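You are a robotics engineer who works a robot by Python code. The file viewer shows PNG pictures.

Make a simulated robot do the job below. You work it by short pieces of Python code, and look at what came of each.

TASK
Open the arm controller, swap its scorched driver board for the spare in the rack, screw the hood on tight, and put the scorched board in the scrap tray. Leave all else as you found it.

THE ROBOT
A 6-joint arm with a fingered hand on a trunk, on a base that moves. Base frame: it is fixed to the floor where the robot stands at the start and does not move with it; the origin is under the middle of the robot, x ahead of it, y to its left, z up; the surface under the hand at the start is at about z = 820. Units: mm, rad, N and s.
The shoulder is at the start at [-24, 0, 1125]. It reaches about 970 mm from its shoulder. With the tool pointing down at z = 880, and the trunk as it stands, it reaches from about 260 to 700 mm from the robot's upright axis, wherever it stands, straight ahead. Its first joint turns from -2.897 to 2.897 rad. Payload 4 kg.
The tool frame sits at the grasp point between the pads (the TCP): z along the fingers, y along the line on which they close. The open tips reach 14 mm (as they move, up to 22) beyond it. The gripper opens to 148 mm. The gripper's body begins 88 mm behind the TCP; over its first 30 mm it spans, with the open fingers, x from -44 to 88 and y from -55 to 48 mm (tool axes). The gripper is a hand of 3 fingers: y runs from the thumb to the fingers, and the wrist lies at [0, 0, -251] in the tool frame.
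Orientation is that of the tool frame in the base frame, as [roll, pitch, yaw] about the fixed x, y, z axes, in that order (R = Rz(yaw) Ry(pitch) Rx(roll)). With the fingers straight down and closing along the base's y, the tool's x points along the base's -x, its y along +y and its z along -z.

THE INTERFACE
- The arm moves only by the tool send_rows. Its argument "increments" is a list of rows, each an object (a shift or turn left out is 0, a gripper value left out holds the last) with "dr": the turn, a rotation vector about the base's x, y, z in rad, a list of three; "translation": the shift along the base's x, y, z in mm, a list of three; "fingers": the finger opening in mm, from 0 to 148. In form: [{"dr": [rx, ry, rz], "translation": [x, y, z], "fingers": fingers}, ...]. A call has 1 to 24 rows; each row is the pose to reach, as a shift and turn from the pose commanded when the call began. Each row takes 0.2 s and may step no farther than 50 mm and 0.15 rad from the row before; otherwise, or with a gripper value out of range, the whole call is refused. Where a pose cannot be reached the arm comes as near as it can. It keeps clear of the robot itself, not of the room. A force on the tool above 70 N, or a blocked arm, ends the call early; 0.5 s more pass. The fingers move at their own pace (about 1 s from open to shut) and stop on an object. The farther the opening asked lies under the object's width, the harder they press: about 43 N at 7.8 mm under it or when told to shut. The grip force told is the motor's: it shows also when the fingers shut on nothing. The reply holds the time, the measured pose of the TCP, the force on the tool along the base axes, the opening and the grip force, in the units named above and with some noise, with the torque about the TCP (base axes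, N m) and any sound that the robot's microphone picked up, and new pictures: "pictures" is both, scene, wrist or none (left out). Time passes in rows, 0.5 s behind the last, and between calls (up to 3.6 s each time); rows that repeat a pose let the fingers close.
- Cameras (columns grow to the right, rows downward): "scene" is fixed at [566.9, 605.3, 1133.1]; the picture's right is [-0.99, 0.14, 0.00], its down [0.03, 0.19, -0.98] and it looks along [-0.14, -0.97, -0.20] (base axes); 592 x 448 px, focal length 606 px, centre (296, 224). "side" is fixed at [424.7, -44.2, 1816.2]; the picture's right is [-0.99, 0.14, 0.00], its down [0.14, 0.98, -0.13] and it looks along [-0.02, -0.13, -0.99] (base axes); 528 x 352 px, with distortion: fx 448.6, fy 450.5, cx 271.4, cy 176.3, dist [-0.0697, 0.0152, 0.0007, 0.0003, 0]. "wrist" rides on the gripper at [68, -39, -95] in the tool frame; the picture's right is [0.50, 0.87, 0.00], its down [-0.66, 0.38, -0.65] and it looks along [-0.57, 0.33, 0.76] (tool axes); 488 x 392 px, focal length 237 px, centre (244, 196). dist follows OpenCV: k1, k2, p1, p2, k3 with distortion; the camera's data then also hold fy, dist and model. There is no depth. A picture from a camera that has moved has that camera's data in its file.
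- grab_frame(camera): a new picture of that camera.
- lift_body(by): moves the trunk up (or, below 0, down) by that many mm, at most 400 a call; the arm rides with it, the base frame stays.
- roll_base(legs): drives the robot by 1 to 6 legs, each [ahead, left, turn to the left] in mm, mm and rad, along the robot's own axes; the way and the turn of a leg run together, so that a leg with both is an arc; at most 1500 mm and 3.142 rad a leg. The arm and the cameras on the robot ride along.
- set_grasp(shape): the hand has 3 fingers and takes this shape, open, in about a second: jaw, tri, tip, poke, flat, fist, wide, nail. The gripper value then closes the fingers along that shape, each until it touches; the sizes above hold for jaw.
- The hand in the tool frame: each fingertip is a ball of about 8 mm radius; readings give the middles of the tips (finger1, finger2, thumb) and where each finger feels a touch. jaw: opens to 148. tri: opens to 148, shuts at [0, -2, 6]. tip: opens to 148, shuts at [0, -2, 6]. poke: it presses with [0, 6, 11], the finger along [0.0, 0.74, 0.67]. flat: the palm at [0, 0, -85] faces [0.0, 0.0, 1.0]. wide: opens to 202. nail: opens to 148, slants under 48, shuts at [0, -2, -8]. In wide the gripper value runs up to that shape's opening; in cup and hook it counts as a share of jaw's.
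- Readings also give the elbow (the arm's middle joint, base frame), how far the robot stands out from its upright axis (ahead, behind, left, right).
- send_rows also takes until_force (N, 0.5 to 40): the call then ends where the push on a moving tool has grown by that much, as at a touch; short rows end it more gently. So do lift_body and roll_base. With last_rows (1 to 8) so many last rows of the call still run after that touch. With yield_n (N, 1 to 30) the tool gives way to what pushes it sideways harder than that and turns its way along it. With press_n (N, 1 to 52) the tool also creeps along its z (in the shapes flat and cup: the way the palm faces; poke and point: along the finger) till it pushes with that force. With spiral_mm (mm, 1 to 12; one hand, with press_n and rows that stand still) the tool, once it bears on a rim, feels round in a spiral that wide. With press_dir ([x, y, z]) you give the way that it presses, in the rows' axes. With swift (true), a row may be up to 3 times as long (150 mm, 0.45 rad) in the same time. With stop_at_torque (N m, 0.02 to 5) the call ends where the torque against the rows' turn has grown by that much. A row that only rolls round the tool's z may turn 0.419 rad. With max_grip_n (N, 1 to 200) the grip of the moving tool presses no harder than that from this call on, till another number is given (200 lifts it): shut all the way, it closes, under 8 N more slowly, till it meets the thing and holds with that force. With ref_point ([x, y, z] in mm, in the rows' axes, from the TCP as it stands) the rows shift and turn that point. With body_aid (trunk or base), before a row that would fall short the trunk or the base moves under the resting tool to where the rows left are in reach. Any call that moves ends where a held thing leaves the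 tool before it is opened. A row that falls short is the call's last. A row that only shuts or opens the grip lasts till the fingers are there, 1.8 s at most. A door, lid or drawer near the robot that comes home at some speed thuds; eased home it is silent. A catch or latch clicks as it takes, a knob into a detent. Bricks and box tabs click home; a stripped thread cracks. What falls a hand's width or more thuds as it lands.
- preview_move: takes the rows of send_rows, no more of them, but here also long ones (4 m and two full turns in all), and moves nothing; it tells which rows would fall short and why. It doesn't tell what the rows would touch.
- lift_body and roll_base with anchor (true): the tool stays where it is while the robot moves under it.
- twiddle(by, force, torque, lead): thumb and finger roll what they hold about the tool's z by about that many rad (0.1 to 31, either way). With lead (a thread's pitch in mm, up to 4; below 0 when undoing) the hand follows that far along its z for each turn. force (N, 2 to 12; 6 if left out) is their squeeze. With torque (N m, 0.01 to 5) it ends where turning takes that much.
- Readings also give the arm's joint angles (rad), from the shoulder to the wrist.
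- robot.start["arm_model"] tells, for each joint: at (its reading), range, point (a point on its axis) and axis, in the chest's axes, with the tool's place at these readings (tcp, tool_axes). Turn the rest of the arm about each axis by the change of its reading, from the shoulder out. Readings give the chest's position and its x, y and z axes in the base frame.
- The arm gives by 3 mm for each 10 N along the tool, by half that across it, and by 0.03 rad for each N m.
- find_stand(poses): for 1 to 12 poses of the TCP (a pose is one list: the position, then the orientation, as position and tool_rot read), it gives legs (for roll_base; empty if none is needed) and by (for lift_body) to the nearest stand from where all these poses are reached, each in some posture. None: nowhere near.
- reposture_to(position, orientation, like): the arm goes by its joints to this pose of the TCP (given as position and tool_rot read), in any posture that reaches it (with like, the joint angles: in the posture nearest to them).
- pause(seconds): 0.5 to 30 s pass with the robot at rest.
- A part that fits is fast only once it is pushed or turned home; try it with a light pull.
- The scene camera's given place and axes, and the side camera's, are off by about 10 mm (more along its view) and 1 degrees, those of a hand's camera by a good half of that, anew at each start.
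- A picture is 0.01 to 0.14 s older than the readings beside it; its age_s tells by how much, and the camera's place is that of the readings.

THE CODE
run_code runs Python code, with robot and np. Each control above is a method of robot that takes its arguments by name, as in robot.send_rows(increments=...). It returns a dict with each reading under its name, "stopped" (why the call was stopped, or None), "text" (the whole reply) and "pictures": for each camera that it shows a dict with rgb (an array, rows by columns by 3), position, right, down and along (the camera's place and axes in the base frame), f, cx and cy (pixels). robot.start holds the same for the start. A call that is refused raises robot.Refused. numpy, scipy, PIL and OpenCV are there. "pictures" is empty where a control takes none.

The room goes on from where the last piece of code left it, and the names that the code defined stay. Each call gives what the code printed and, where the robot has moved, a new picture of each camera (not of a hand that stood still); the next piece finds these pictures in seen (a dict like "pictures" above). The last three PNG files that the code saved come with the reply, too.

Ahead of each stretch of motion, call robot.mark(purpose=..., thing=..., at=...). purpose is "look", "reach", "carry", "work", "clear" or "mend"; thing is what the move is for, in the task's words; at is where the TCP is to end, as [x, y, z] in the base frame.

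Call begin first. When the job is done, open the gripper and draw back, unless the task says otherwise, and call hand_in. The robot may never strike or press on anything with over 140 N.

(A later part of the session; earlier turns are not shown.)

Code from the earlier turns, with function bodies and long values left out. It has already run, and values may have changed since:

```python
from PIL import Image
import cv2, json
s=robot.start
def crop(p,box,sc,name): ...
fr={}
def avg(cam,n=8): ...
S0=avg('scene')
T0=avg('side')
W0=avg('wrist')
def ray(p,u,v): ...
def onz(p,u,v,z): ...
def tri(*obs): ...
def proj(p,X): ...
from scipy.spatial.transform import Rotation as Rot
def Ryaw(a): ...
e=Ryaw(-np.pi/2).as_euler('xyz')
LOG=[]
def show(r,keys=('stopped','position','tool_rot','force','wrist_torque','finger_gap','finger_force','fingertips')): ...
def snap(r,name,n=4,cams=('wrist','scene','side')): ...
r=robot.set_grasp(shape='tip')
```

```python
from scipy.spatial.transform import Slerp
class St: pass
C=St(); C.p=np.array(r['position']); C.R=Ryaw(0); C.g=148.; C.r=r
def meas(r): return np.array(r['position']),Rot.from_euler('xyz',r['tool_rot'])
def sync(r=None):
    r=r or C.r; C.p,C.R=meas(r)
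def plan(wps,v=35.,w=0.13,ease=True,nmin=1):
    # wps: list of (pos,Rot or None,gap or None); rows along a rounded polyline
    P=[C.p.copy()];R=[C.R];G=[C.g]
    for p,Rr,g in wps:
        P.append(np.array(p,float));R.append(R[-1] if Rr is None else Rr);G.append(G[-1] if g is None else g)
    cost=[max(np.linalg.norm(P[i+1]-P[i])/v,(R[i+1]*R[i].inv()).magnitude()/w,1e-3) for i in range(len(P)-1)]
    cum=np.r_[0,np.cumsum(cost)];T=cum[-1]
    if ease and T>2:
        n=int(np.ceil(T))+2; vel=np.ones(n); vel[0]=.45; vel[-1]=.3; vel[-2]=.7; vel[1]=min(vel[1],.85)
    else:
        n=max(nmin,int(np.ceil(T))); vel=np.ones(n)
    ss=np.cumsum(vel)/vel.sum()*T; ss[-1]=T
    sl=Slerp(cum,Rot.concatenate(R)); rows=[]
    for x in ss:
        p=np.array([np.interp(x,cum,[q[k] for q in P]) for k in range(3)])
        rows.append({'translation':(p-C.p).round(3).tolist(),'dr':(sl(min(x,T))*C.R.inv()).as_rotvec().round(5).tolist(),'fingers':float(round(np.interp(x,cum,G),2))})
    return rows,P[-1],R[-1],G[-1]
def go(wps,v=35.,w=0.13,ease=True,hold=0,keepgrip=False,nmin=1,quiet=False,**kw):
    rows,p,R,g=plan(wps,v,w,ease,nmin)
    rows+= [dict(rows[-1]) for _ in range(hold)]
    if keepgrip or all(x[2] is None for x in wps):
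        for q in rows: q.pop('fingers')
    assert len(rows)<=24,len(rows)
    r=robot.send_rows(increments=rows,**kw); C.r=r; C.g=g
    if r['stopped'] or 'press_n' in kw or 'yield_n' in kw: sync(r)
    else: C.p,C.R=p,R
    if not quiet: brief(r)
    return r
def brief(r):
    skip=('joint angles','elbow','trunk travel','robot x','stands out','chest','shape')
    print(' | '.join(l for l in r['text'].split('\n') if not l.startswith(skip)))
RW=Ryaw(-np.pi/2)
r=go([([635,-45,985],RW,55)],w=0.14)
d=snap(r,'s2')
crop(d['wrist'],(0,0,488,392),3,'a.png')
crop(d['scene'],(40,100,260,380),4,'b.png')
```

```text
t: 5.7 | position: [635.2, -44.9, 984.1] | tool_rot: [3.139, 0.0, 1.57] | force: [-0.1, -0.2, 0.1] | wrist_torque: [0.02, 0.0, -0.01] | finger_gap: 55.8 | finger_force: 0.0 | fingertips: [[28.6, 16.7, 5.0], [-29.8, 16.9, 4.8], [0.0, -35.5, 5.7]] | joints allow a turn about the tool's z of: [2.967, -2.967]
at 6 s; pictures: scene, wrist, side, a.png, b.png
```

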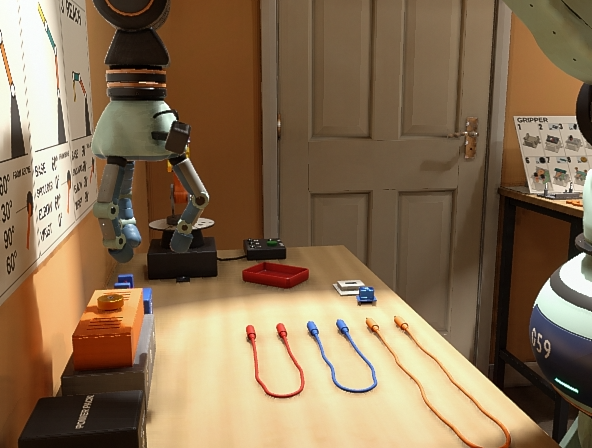

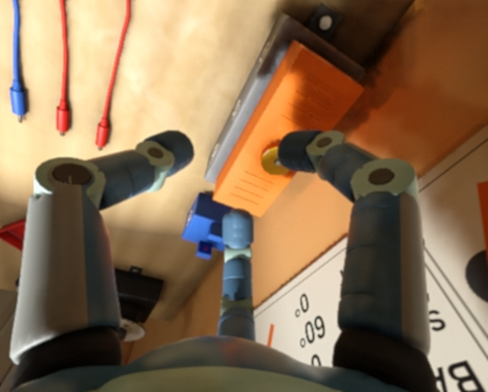

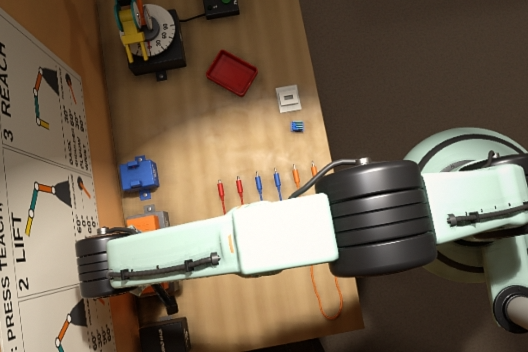

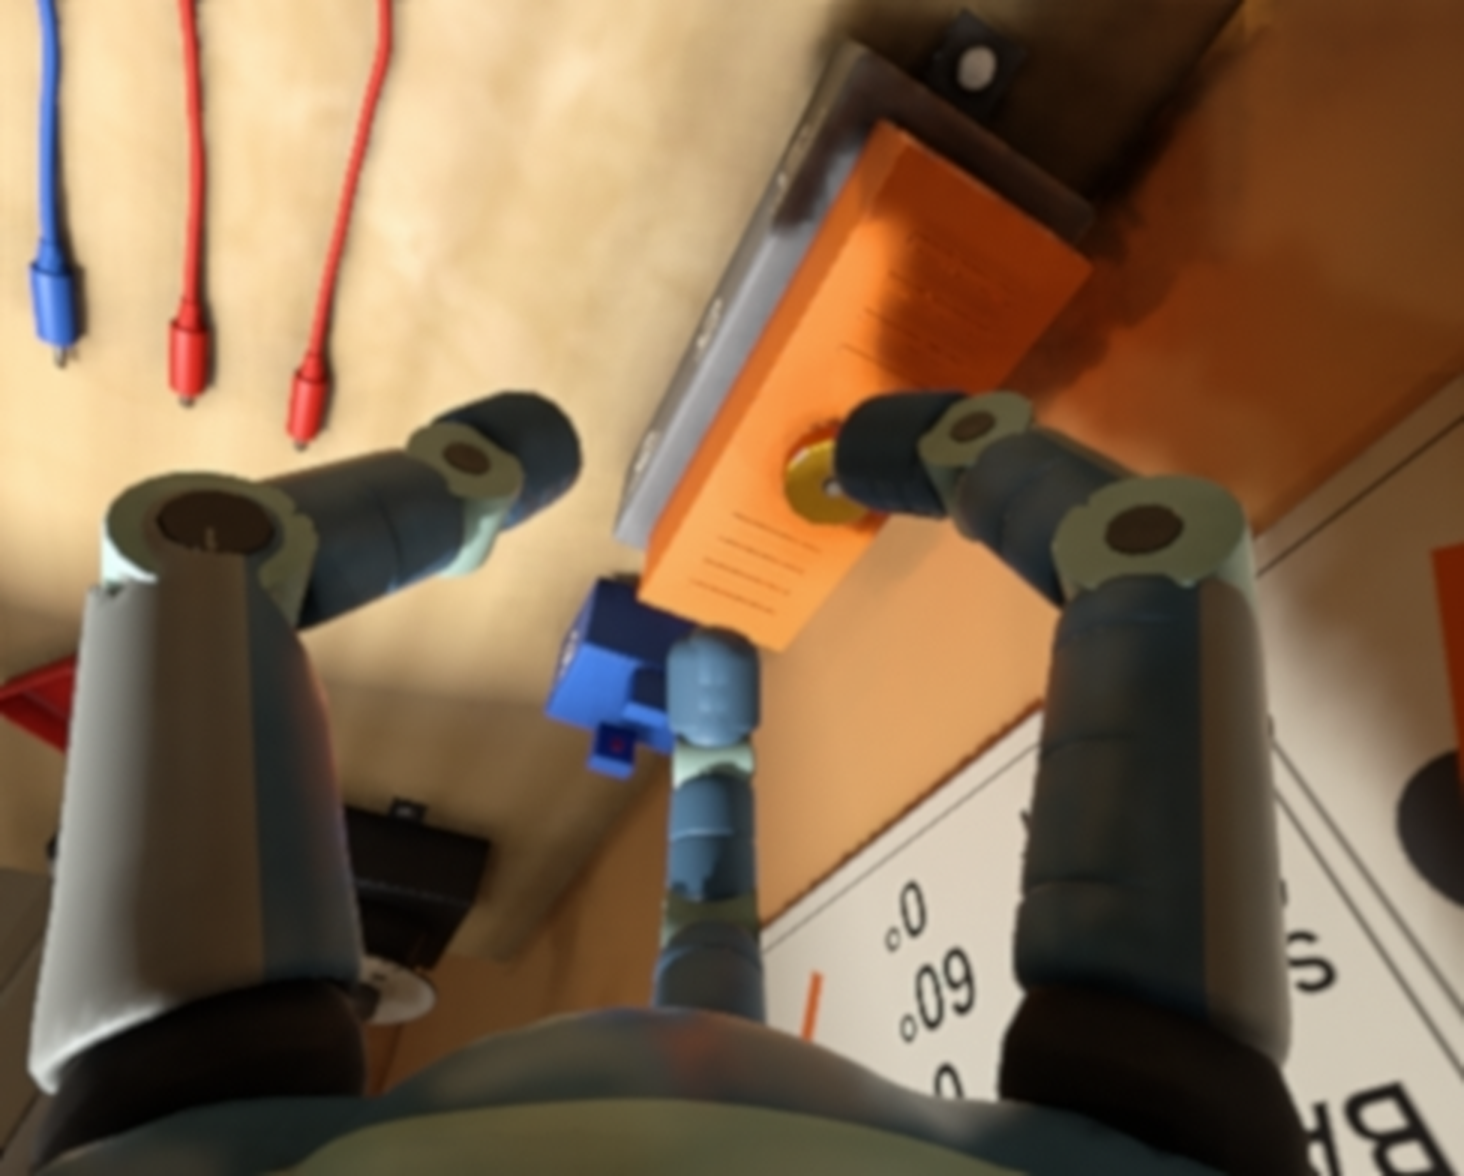

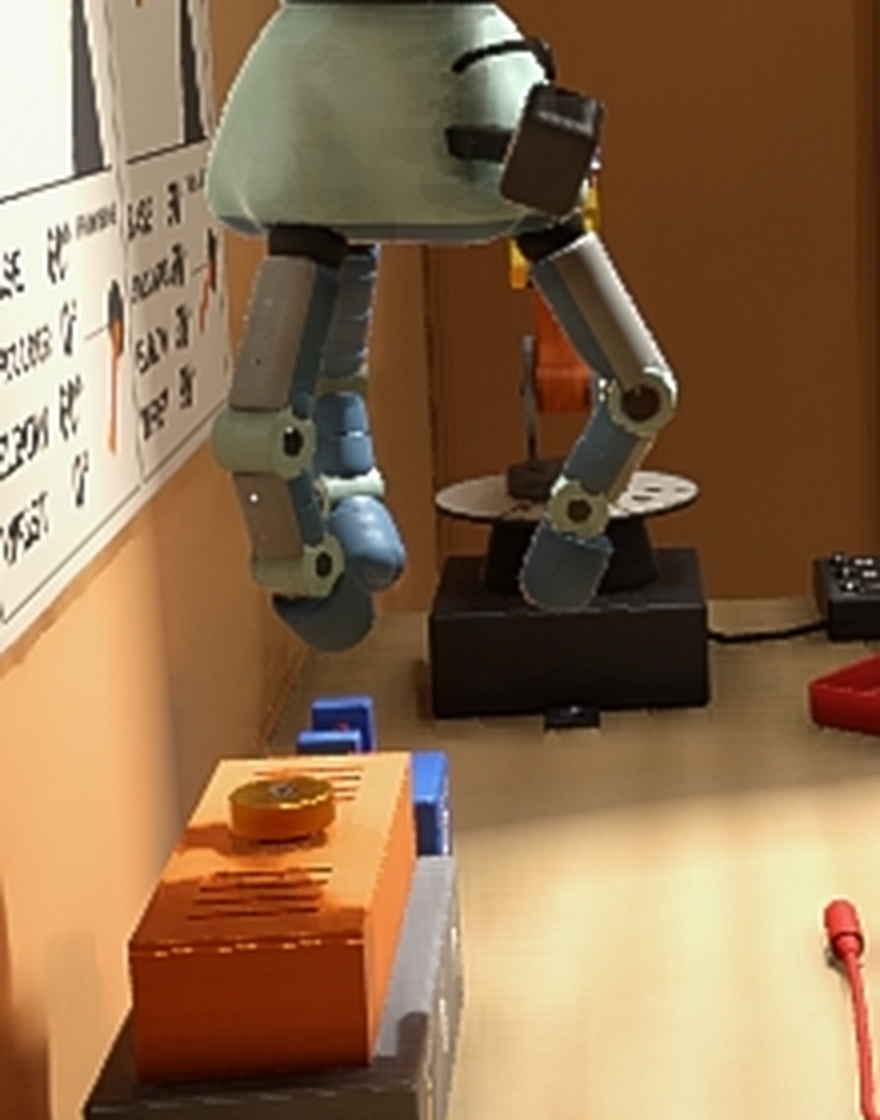

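```python
crop(fr['s1']['wrist'],(100,0,350,290),5,'a.png')
crop(fr['s0']['wrist'],(70,0,320,300),5,'b.png')
crop(fr['s2']['wrist'],(170,0,380,270),5,'c.png')
```

```text
at 6 s; pictures: a.png, b.png, c.png
```

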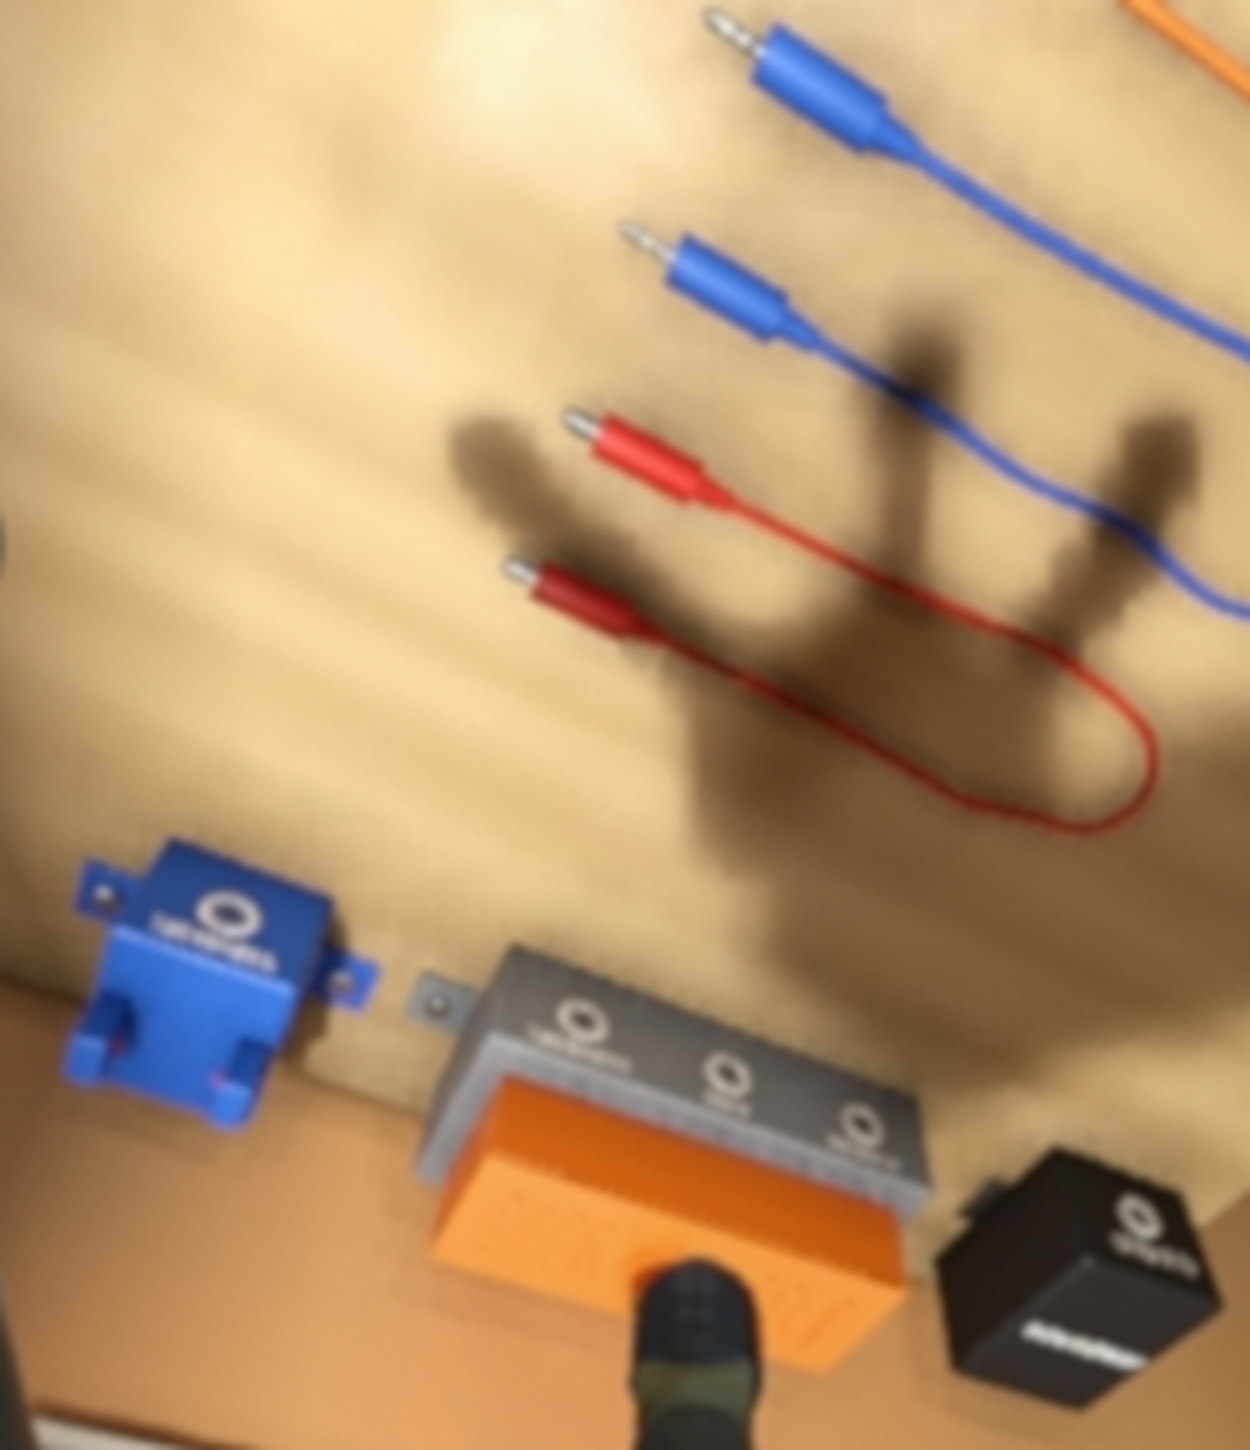

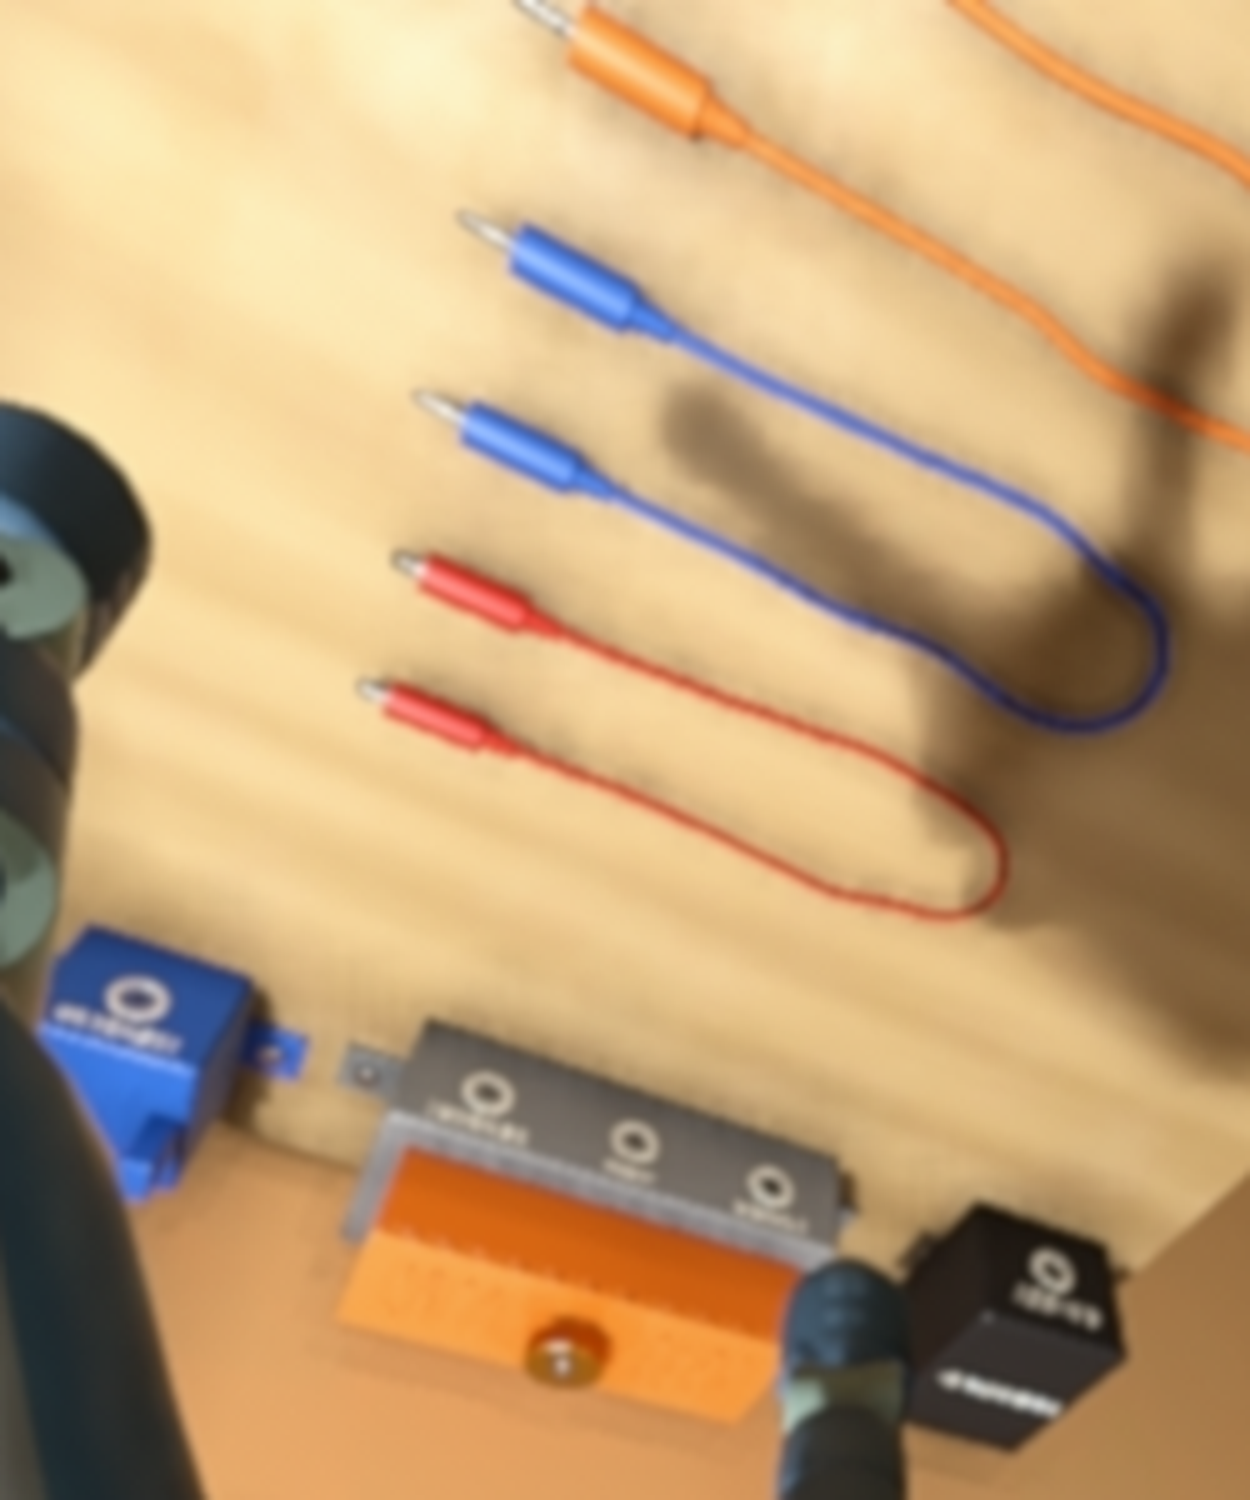

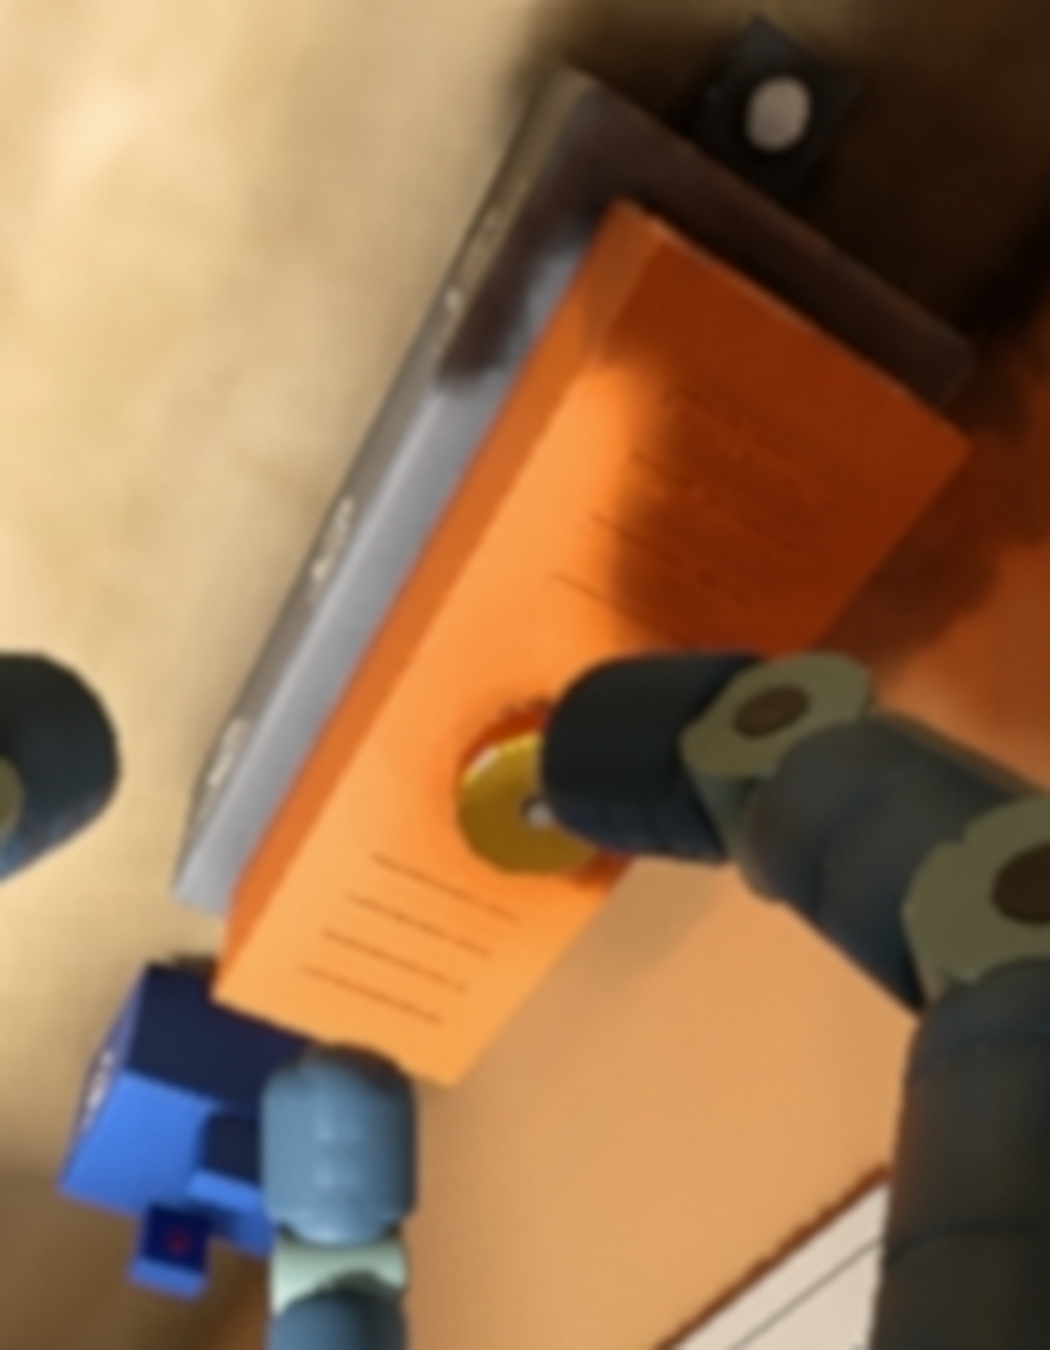

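```python
def mosaic(items,name,cols=3):
    ims=[]
    for p,box,sc in items:
        im=Image.fromarray(p['rgb']).crop(box); ims.append(im.resize((im.width*sc,im.height*sc),Image.BICUBIC))
    w=max(i.width for i in ims);h=max(i.height for i in ims);rows=(len(ims)+cols-1)//cols
    M=Image.new('RGB',(w*cols,h*rows))
    for k,i in enumerate(ims): M.paste(i,((k%cols)*w,(k//cols)*h))
    M.save(name)
mosaic([(fr['s0']['scene'],(295,130,455,210),8),(fr['s1']['scene'],(220,125,380,205),8)],'a.png',1)
mosaic([(fr['s0']['scene'],(235,305,415,345),8),(fr['s0']['side'],(110,145,290,225),8)],'b.png',1)
mosaic([(fr['s0']['scene'],(55,265,165,405),8),(fr['s2']['scene'],(90,180,220,280),8)],'c.png',2)
```

```text
at 6 s; pictures: a.png, b.png
```

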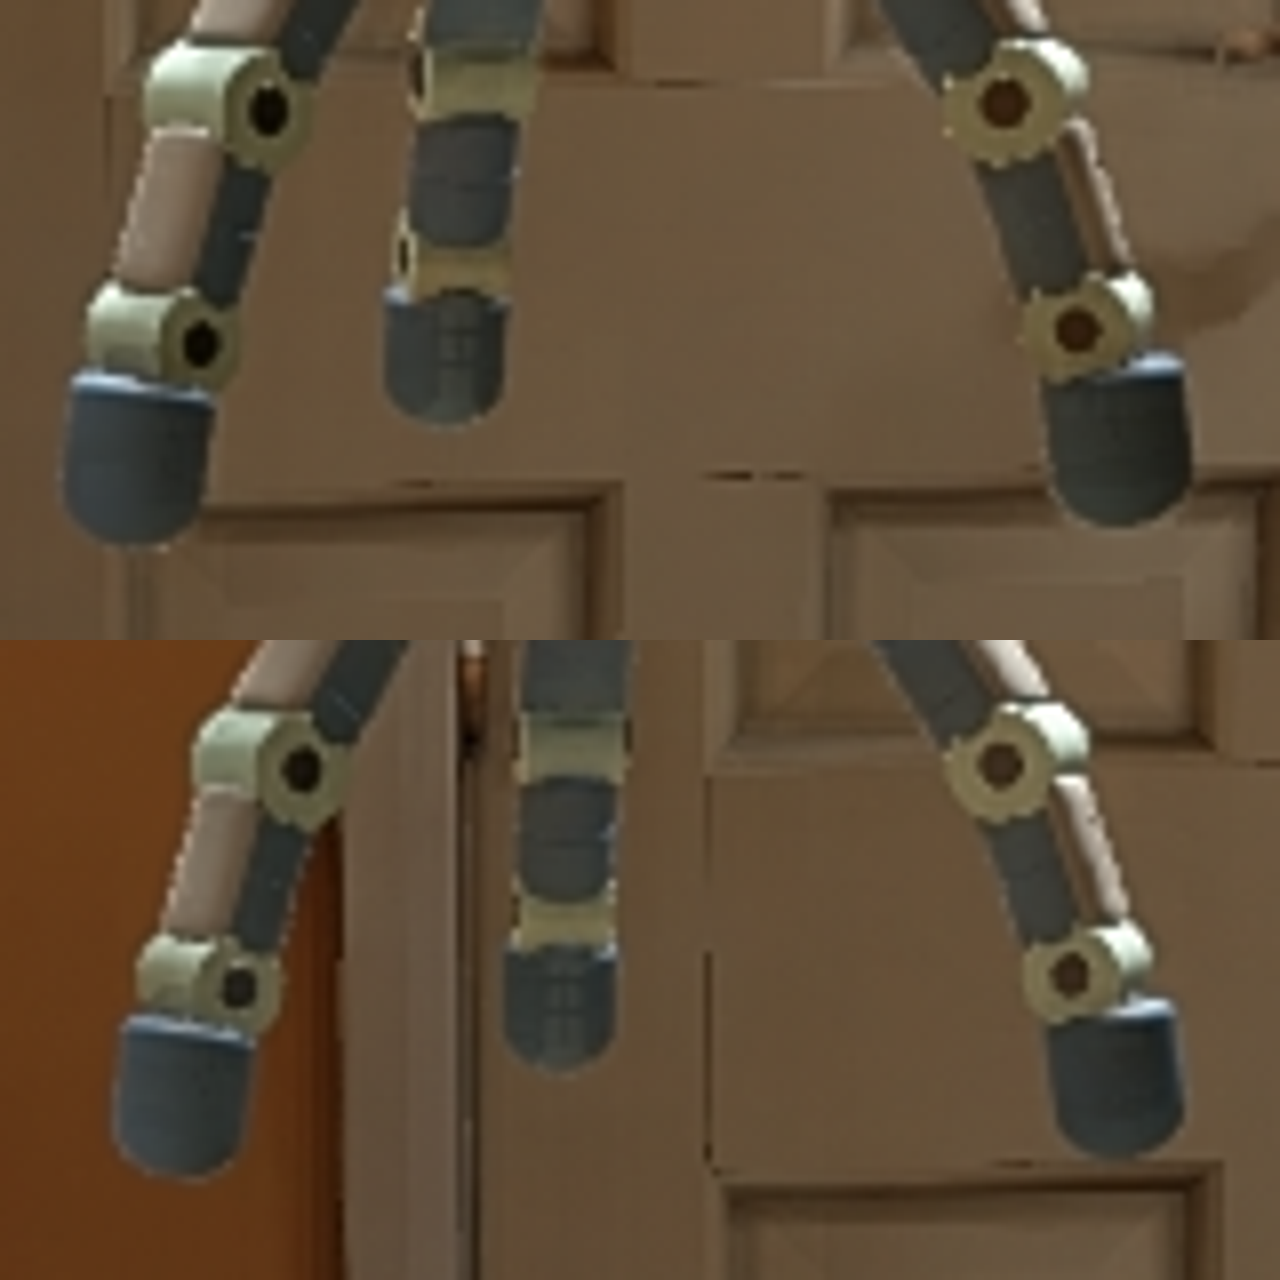

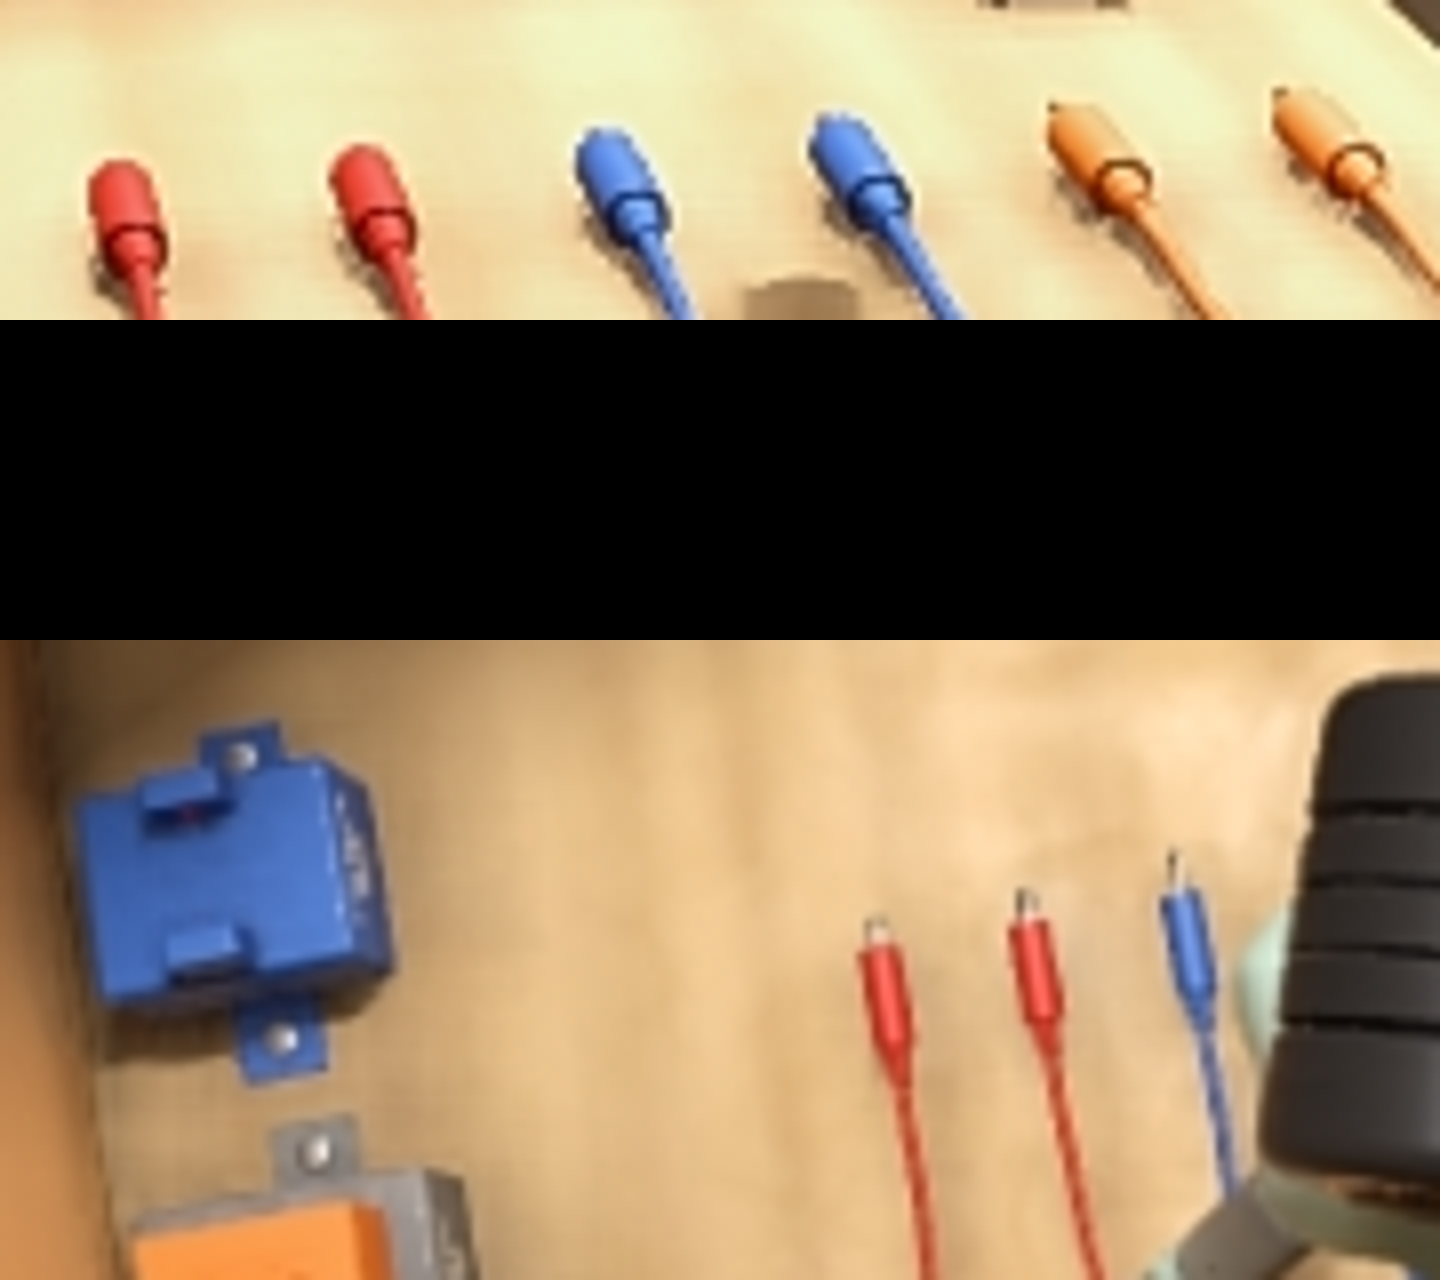

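```python
from scipy.optimize import least_squares
OBS=[] # (frame,cam,point,u,v,sigma)
def add(f,c,box,sc,sg=0.5,**pts):
    for k,(x,y) in pts.items(): OBS.append((f,c,k,box[0]+x/sc,box[1]+y/sc,sg))
add('s1','wrist',(100,0),5,hFL=(432,1253),hFR=(492,1155),hNR=(905,1292),hNL=(820,1370),bFR=(503,1079),scF=(436,1004),scB=(342,981),scB2=(105,894),p1=(582,600),p2=(647,459),p3=(727,289),p4=(820,88),j1=(582,1020),j2=(729,1075),j3=(862,1127),jb=(229,914),jp=(1138,1216))
add('s0','wrist',(70,0),5,hFL=(337,1318),hFR=(378,1231),hNL=(735,1423),bFR=(407,1148),scF=(366,1073),scB=(267,1055),p1=(434,716),p2=(474,593),p3=(522,448),p4=(575,277),j1=(487,1094),j2=(635,1143),j3=(770,1187),jb=(137,1000),jp=(1051,1270),nut=(563,1361))
add('s2','wrist',(170,0),5,hFL=(455,1087),hFR=(213,997),hNR=(664,229),hNL=(971,444),bNR=(620,198),scN=(777,114),nut=(540,813))
add('s2','wrist',(0,0),3,p1=(308,403),p2=(188,360),p3=(55,305))
add('s0','side',(110,145),8,p1=(886,996-640),p2=(1036,972-640),p3=(1188,942-640),scF=(316,1152-640),scB=(281,1040-640),scB2=(239,756-640))
add('s0','side',(115,195),10,hFL=(118,255),hFR=(390,205),hNR=(495,946),hNL=(222,995),scN=(473,1027),nut=(286,597))
add('s0','scene',(235,305),8,p1=(128,222),p2=(373,206),p3=(622,189),p4=(860,172))
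add('s2','scene',(40,100),4,hNL=(131,943),hNR=(366,931),hFL=(221,760),hFR=(410,753),nut=(283,791),bNR=(369,1066))
TIPS=[('s0','scene',1,311.8,191,2),('s0','scene',0,435,188.4,2),('s0','scene',2,350.6,177.3,1.5),
('s1','scene',1,242.3,185.8,2),('s1','scene',0,359.8,183.4,2),('s1','scene',2,289.9,173.3,1.5),
('s2','scene',2,40+563/4,100+577/4,1.5),('s2','scene',0,40+338/4,100+617/4,2),('s2','scene',1,40+374/4,100+560/4,2),
('s0','wrist',1,238.3,265,2),('s2','wrist',1,237.8,224,2),('s2','wrist',0,293,150,3),('s2','wrist',2,179,149,3)]
def toolpose(f):
    r=fr[f]['r']; return np.array(r['position']),Rot.from_euler('xyz',r['tool_rot'])
def corr(p,c,x):
    # x: shift in camera axes (3), turn in camera axes (3)
    M=np.array([p['right'],p['down'],p['along']]).T
    q=dict(p); q['position']=np.array(p['position'])+M@x[:3]
    M2=M@Rot.from_rotvec(x[3:6]).as_matrix(); q['right'],q['down'],q['along']=M2.T
    return q
CAM={'wrist':np.zeros(6),'scene':np.zeros(6),'side':np.zeros(6)}; PT={}; FIX={}; DF={}
def cam(f,c):
    q=corr(fr[f][c],c,CAM[c])
    if c=='wrist' and f in DF: q=corr(q,c,DF[f])
    return q
def BA(verbose=True,extra=None):
    names=sorted({o[2] for o in OBS}); names=[n for n in names if sum(o[2]==n for o in OBS)>1]
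    wf=sorted({o[0] for o in OBS if o[1]=='wrist'})
    for n in names:
        if n not in PT: PT[n]=tri(*[(cam(o[0],o[1]),o[3],o[4]) for o in OBS if o[2]==n])[0]
    x0=np.r_[CAM['wrist'],CAM['scene'],CAM['side'],np.concatenate([PT[n] for n in names]),np.concatenate([DF.get(f,np.zeros(6)) for f in wf])]
    def unpack(x):
        CAM['wrist'],CAM['scene'],CAM['side']=x[:6],x[6:12],x[12:18]
        for i,n in enumerate(names): PT[n]=x[18+3*i:21+3*i]
        k=18+3*len(names)
        for i,f in enumerate(wf): DF[f]=x[k+6*i:k+6*i+6]
    def res(x):
        unpack(x); R=[];cc={}
        def gc(f,c):
            if (f,c) not in cc: cc[f,c]=cam(f,c)
            return cc[f,c]
        for f,c,n,u,v,sg in OBS:
            if n in names: R+=list((proj(gc(f,c),PT[n])-[u,v])/sg)
        for f,c,i,u,v,sg in TIPS:
            p,Rr=toolpose(f); R+=list((proj(gc(f,c),p+Rr.apply(fr[f]['r']['fingertips'][i]))-[u,v])/sg)
        R+=list(CAM['wrist']/[3,3,4,.008,.008,.008])+list(CAM['scene']/[7,7,12,.014,.014,.014])+list(CAM['side']/[7,7,12,.014,.014,.014])
        for f in wf: R+=list(DF[f]/[.3,.3,.3,.0015,.0015,.0015])
        if extra: R+=list(extra())
        return np.array(R)
    so=least_squares(res,x0,x_scale='jac',loss='soft_l1',f_scale=2); R=res(so.x)
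    cov=np.linalg.inv(so.jac.T@so.jac); sd=np.sqrt(np.diag(cov))
    if verbose:
        np.set_printoptions(suppress=True,precision=4)
        print('rms',np.sqrt(np.mean(R**2)));print(CAM)
        for i,n in enumerate(names): print(n,PT[n].round(1),sd[18+3*i:21+3*i].round(1))
        k=0
        for o in [o for o in OBS if o[2] in names]+TIPS:
            if np.abs(R[k:k+2]).max()>1.8: print('big',o[:3],(R[k:k+2]*o[5]).round(1))
            k+=2
BA()
```

```text
rms 0.574628407887253
{'wrist': array([ 4.3936,  3.0114, -7.3499,  0.0006, -0.0047,  0.0024]), 'scene': array([ 6.0888,  5.8183,  3.6575,  0.0032, -0.0077, -0.0003]), 'side': array([ 0.3492, -2.3031,  6.7137,  0.0083,  0.0023, -0.0002])}
bFR [ 657.7 -125.8  867.9] [4.6 1.1 4.1]
bNR [646.   21.2 870.5] [0.9 1.  1.2]
hFL [ 705.8 -124.6  907.2] [0.8 0.9 1.2]
hFR [ 650.  -126.3  907.1] [0.6 0.8 1.1]
hNL [700.2  23.3 906.7] [1.  1.  1.2]
hNR [645.1  22.1 906.3] [0.8 0.9 1.2]
j1 [ 637.6 -108.5  849.8] [4.3 1.3 4.3]
j2 [634.9 -53.5 850.5] [4.3 2.  4.4]
j3 [633.8   1.2 850.1] [4.4 2.8 4.5]
jb [ 651.6 -222.1  849.9] [4.5 1.1 4.5]
jp [623.6 124.4 849.6] [4.6 4.8 4.7]
nut [675.8 -52.4 919.4] [0.8 0.9 1.2]
p1 [ 516.9 -168.6  825.5] [0.6 0.7 1.2]
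p2 [ 475.1 -170.4  826. ] [0.7 0.8 1.2]
p3 [ 432.3 -171.7  825.9] [0.8 0.8 1.2]
p4 [ 390.  -173.3  826.1] [0.9 1.  1.3]
scB [ 684.1 -182.   826.3] [1.7 0.9 2.3]
scB2 [ 688.6 -262.2  823.1] [2.  1.2 2.9]
scF [ 678.6 -149.   824.4] [1.7 0.9 2.2]
scN [672.4  44.  824.6] [ 9.8  2.7 35.1]
big ('s0', 'wrist', 'nut') [-0.3  0.9]
big ('s0', 'wrist', 1) [ 2.  -4.9]
at 6 s; pictures: none, as the robot has not moved
```

```python
for f,c,uv in [('s1','wrist',(100,975/5)),('s1','wrist',(100+420/5,1115/5)),('s0','side',(110+103/8,145+560/8)),('s0','side',(115+215/10,195+1100/10)),('s2','wrist',(1240/3,8/3)),('s2','wrist',(1110/3,185/3))]:
    print(onz(cam(f,c),*uv,820.5).round(1))
```

```text
[ 746.8 -287.6  820.5]
[ 741.4 -132.6  820.5]
[ 740.1 -144.9  820.5]
[731.1  52.2 820.5]
[730.1  92.8 820.5]
[733.6  42.6 820.5]
at 6 s; pictures: none, as the robot has not moved
```

```python
YAW=np.radians(2.1); RW=Ryaw(-np.pi/2+YAW)
robot.mark(purpose='reach',thing='thumb nut of the hood',at=[675.5,-52,922])
r=go([([671,-51,958],RW,46),([675.5,-52,945],RW,44),([675.5,-52,929],RW,44)],v=22)
d=snap(r,'s3')
def overlay(f,c,pts,box,sc,name,lines=()):
    from PIL import ImageDraw
    p=cam(f,c); im=Image.fromarray(p['rgb']).crop(box); im=im.resize((im.width*sc,im.height*sc),Image.BICUBIC); D=ImageDraw.Draw(im)
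    for X in pts:
        u,v=(proj(p,X)-box[:2])*sc; D.line([u-5,v,u+5,v],fill=(0,255,0));D.line([u,v-5,u,v+5],fill=(0,255,0))
    for L in lines:
        D.line([tuple((proj(p,X)-box[:2])*sc) for X in L],fill=(0,255,255))
    im.save(name)
def circ(c,rad,n=40): return [np.array(c)+rad*np.array([np.cos(a),np.sin(a),0]) for a in np.linspace(0,2*np.pi,n)]
def tipsW(f):
    p,R=toolpose(f); return [p+R.apply(t) for t in fr[f]['r']['fingertips']]
overlay('s3','wrist',[PT['nut']]+tipsW('s3'),(140,80,340,280),6,'a.png',[circ(PT['nut'],14)])
overlay('s3','scene',[PT['nut']]+tipsW('s3'),(40,200,190,340),8,'b.png',[circ(PT['nut'],14)])
```

```text
t: 7.4 | position: [674.7, -50.8, 928.6] | tool_rot: [-3.141, -0.001, 1.605] | force: [0.2, -0.7, 0.3] | wrist_torque: [0.03, -0.03, -0.01] | finger_gap: 43.7 | finger_force: 0.1 | fingertips: [[26.4, 15.0, 6.5], [-25.3, 14.6, 6.1], [0.1, -30.4, 6.8]] | joints allow a turn about the tool's z of: [2.967, -2.967]
at 7 s; pictures: scene, wrist, side, a.png, b.png
```

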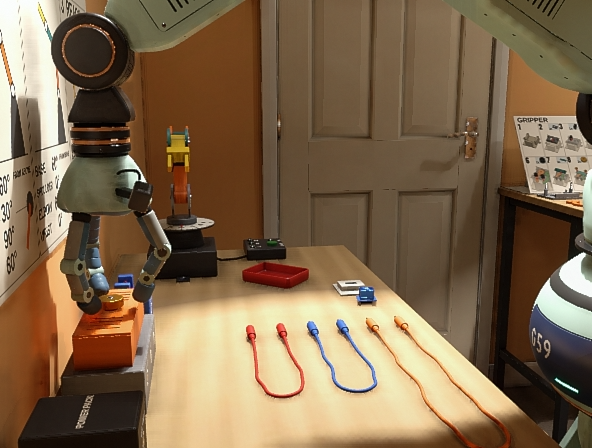

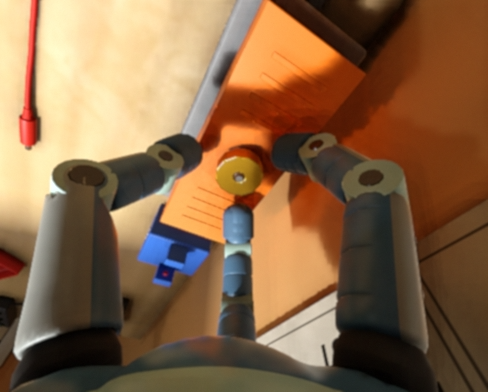

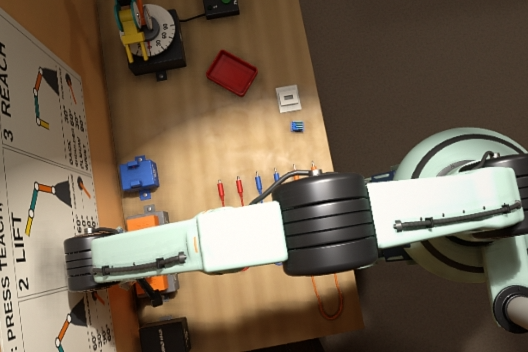

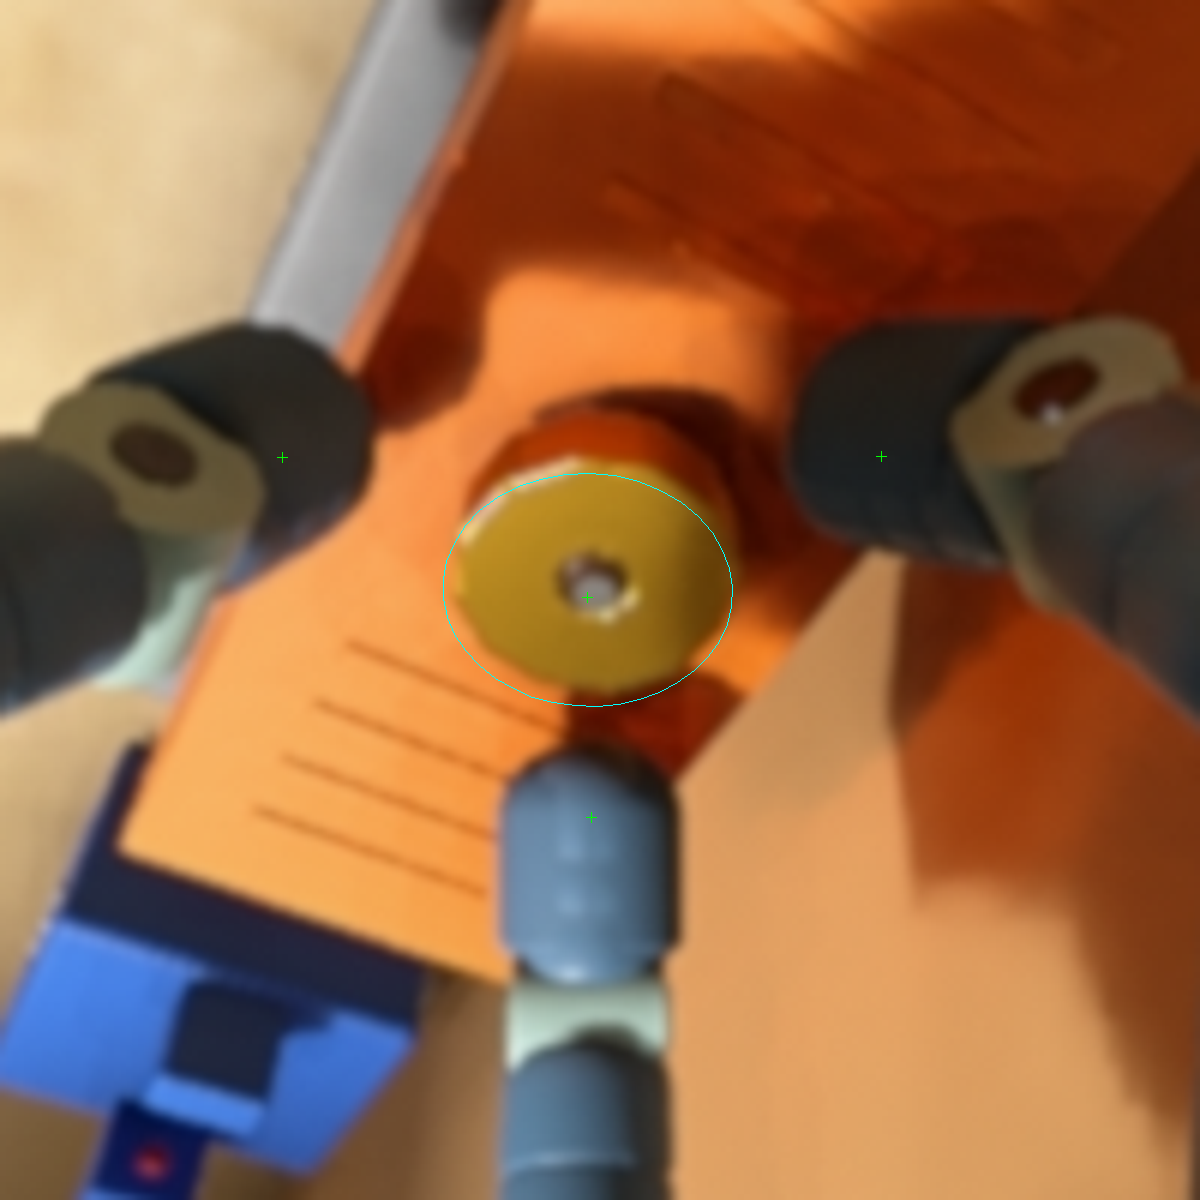

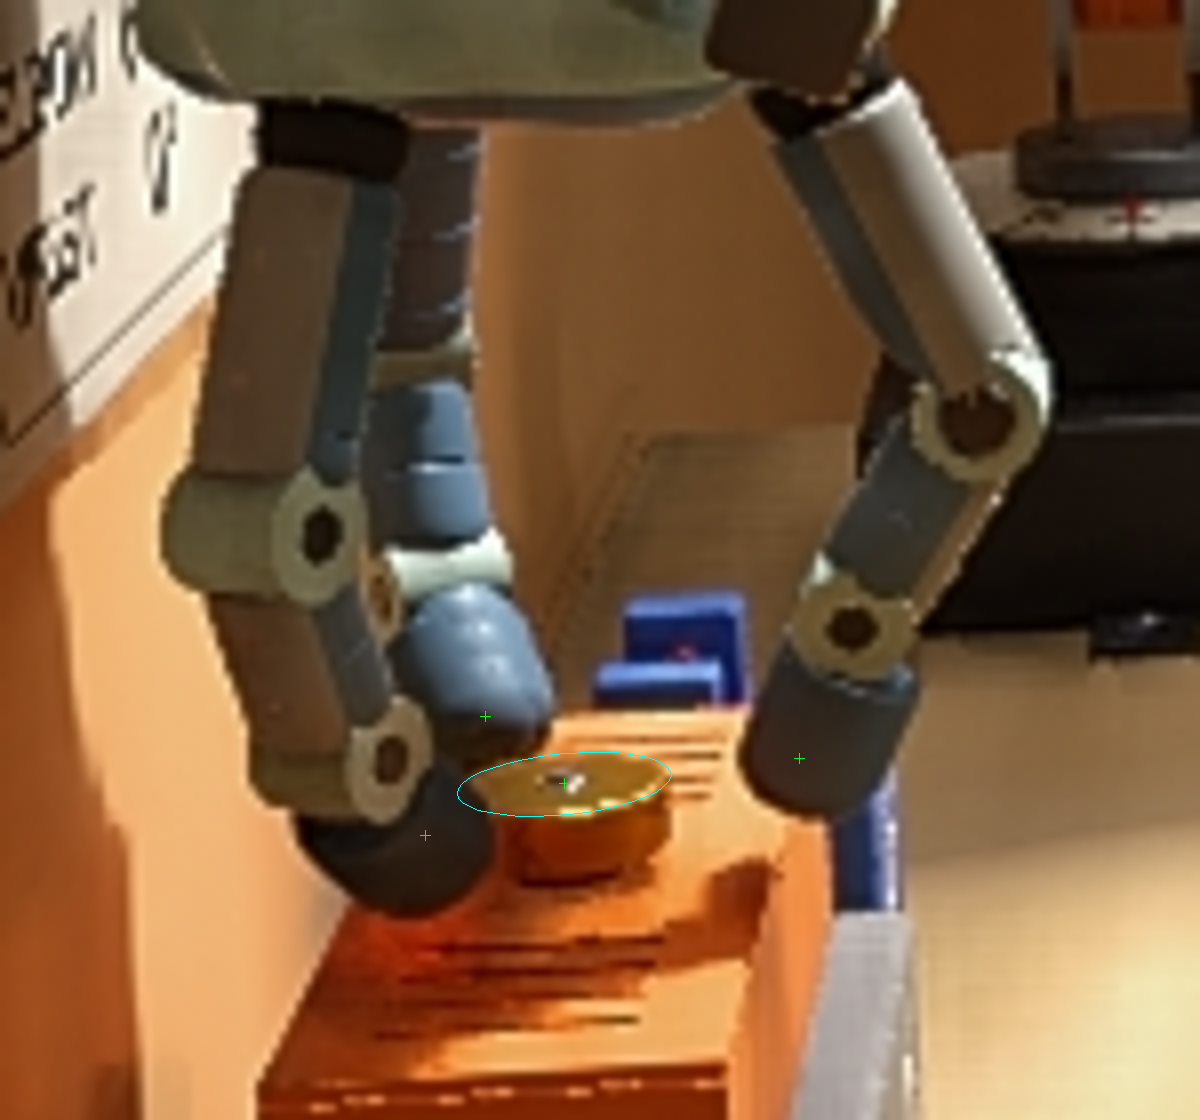

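```python
add('s3','wrist',(140,80),6,nut=(596,577),hFR=(118,851))
add('s3','wrist',(0,0),1,0.7,hNL=(365.5,72.5))
BA(False); print({k:PT[k].round(1) for k in ('nut','hFR','hFL','hNR','hNL')},CAM['wrist'])
N=PT['nut'].copy()
sync(); 
r=go([([N[0],N[1],923.0],RW,38)],v=3,ease=False,until_force=3)
robot.mark(purpose='work',thing='thumb nut of the hood',at=[N[0],N[1],925])
r=robot.twiddle(by=-6.28,lead=-1.5,force=8); C.r=r; brief(r)
d=snap(r,'s4')
overlay('s4','wrist',[PT['nut']]+tipsW('s4'),(140,80,340,280),6,'a.png',[circ(PT['nut'],14)])
overlay('s4','scene',[PT['nut']]+tipsW('s4'),(40,200,190,340),8,'b.png',[circ(PT['nut'],14)])
```

```text
{'nut': array([675.5, -51.6, 919.3]), 'hFR': array([ 650.1, -126. ,  907.6]), 'hFL': array([ 705.7, -123.9,  907.3]), 'hNR': array([644.7,  22.3, 906.2]), 'hNL': array([699.7,  24. , 906.7])} [ 3.6816  4.0197 -7.161   0.0034 -0.0023  0.0003]
t: 8.2 | position: [675.9, -52.3, 922.0] | tool_rot: [-3.141, -0.001, 1.605] | force: [-0.2, -1.0, 0.3] | wrist_torque: [0.01, -0.04, 0.04] | finger_gap: 37.4 | finger_force: 0.1 | fingertips: [[21.8, 12.7, 6.6], [-21.7, 13.3, 5.3], [0.3, -27.5, 6.3]] | joints allow a turn about the tool's z of: [2.967, -2.967]
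t: 43.9 | position: [675.8, -50.5, 925.0] | tool_rot: [3.141, 0.004, 1.608] | force: [1.1, 0.1, -0.4] | mean force: [0.16, 0.1, -0.13] | wrist_torque: [-0.04, 0.02, 0.0] | finger_gap: 32.2 | finger_force: 0.1 | fingertips: [[20.7, 11.8, 5.9], [-21.1, 12.1, 6.3], [0.4, -23.9, 6.6]] | fingers rolled: -6.283 | strokes: 4
at 44 s; pictures: scene, wrist, side, a.png, b.png
```

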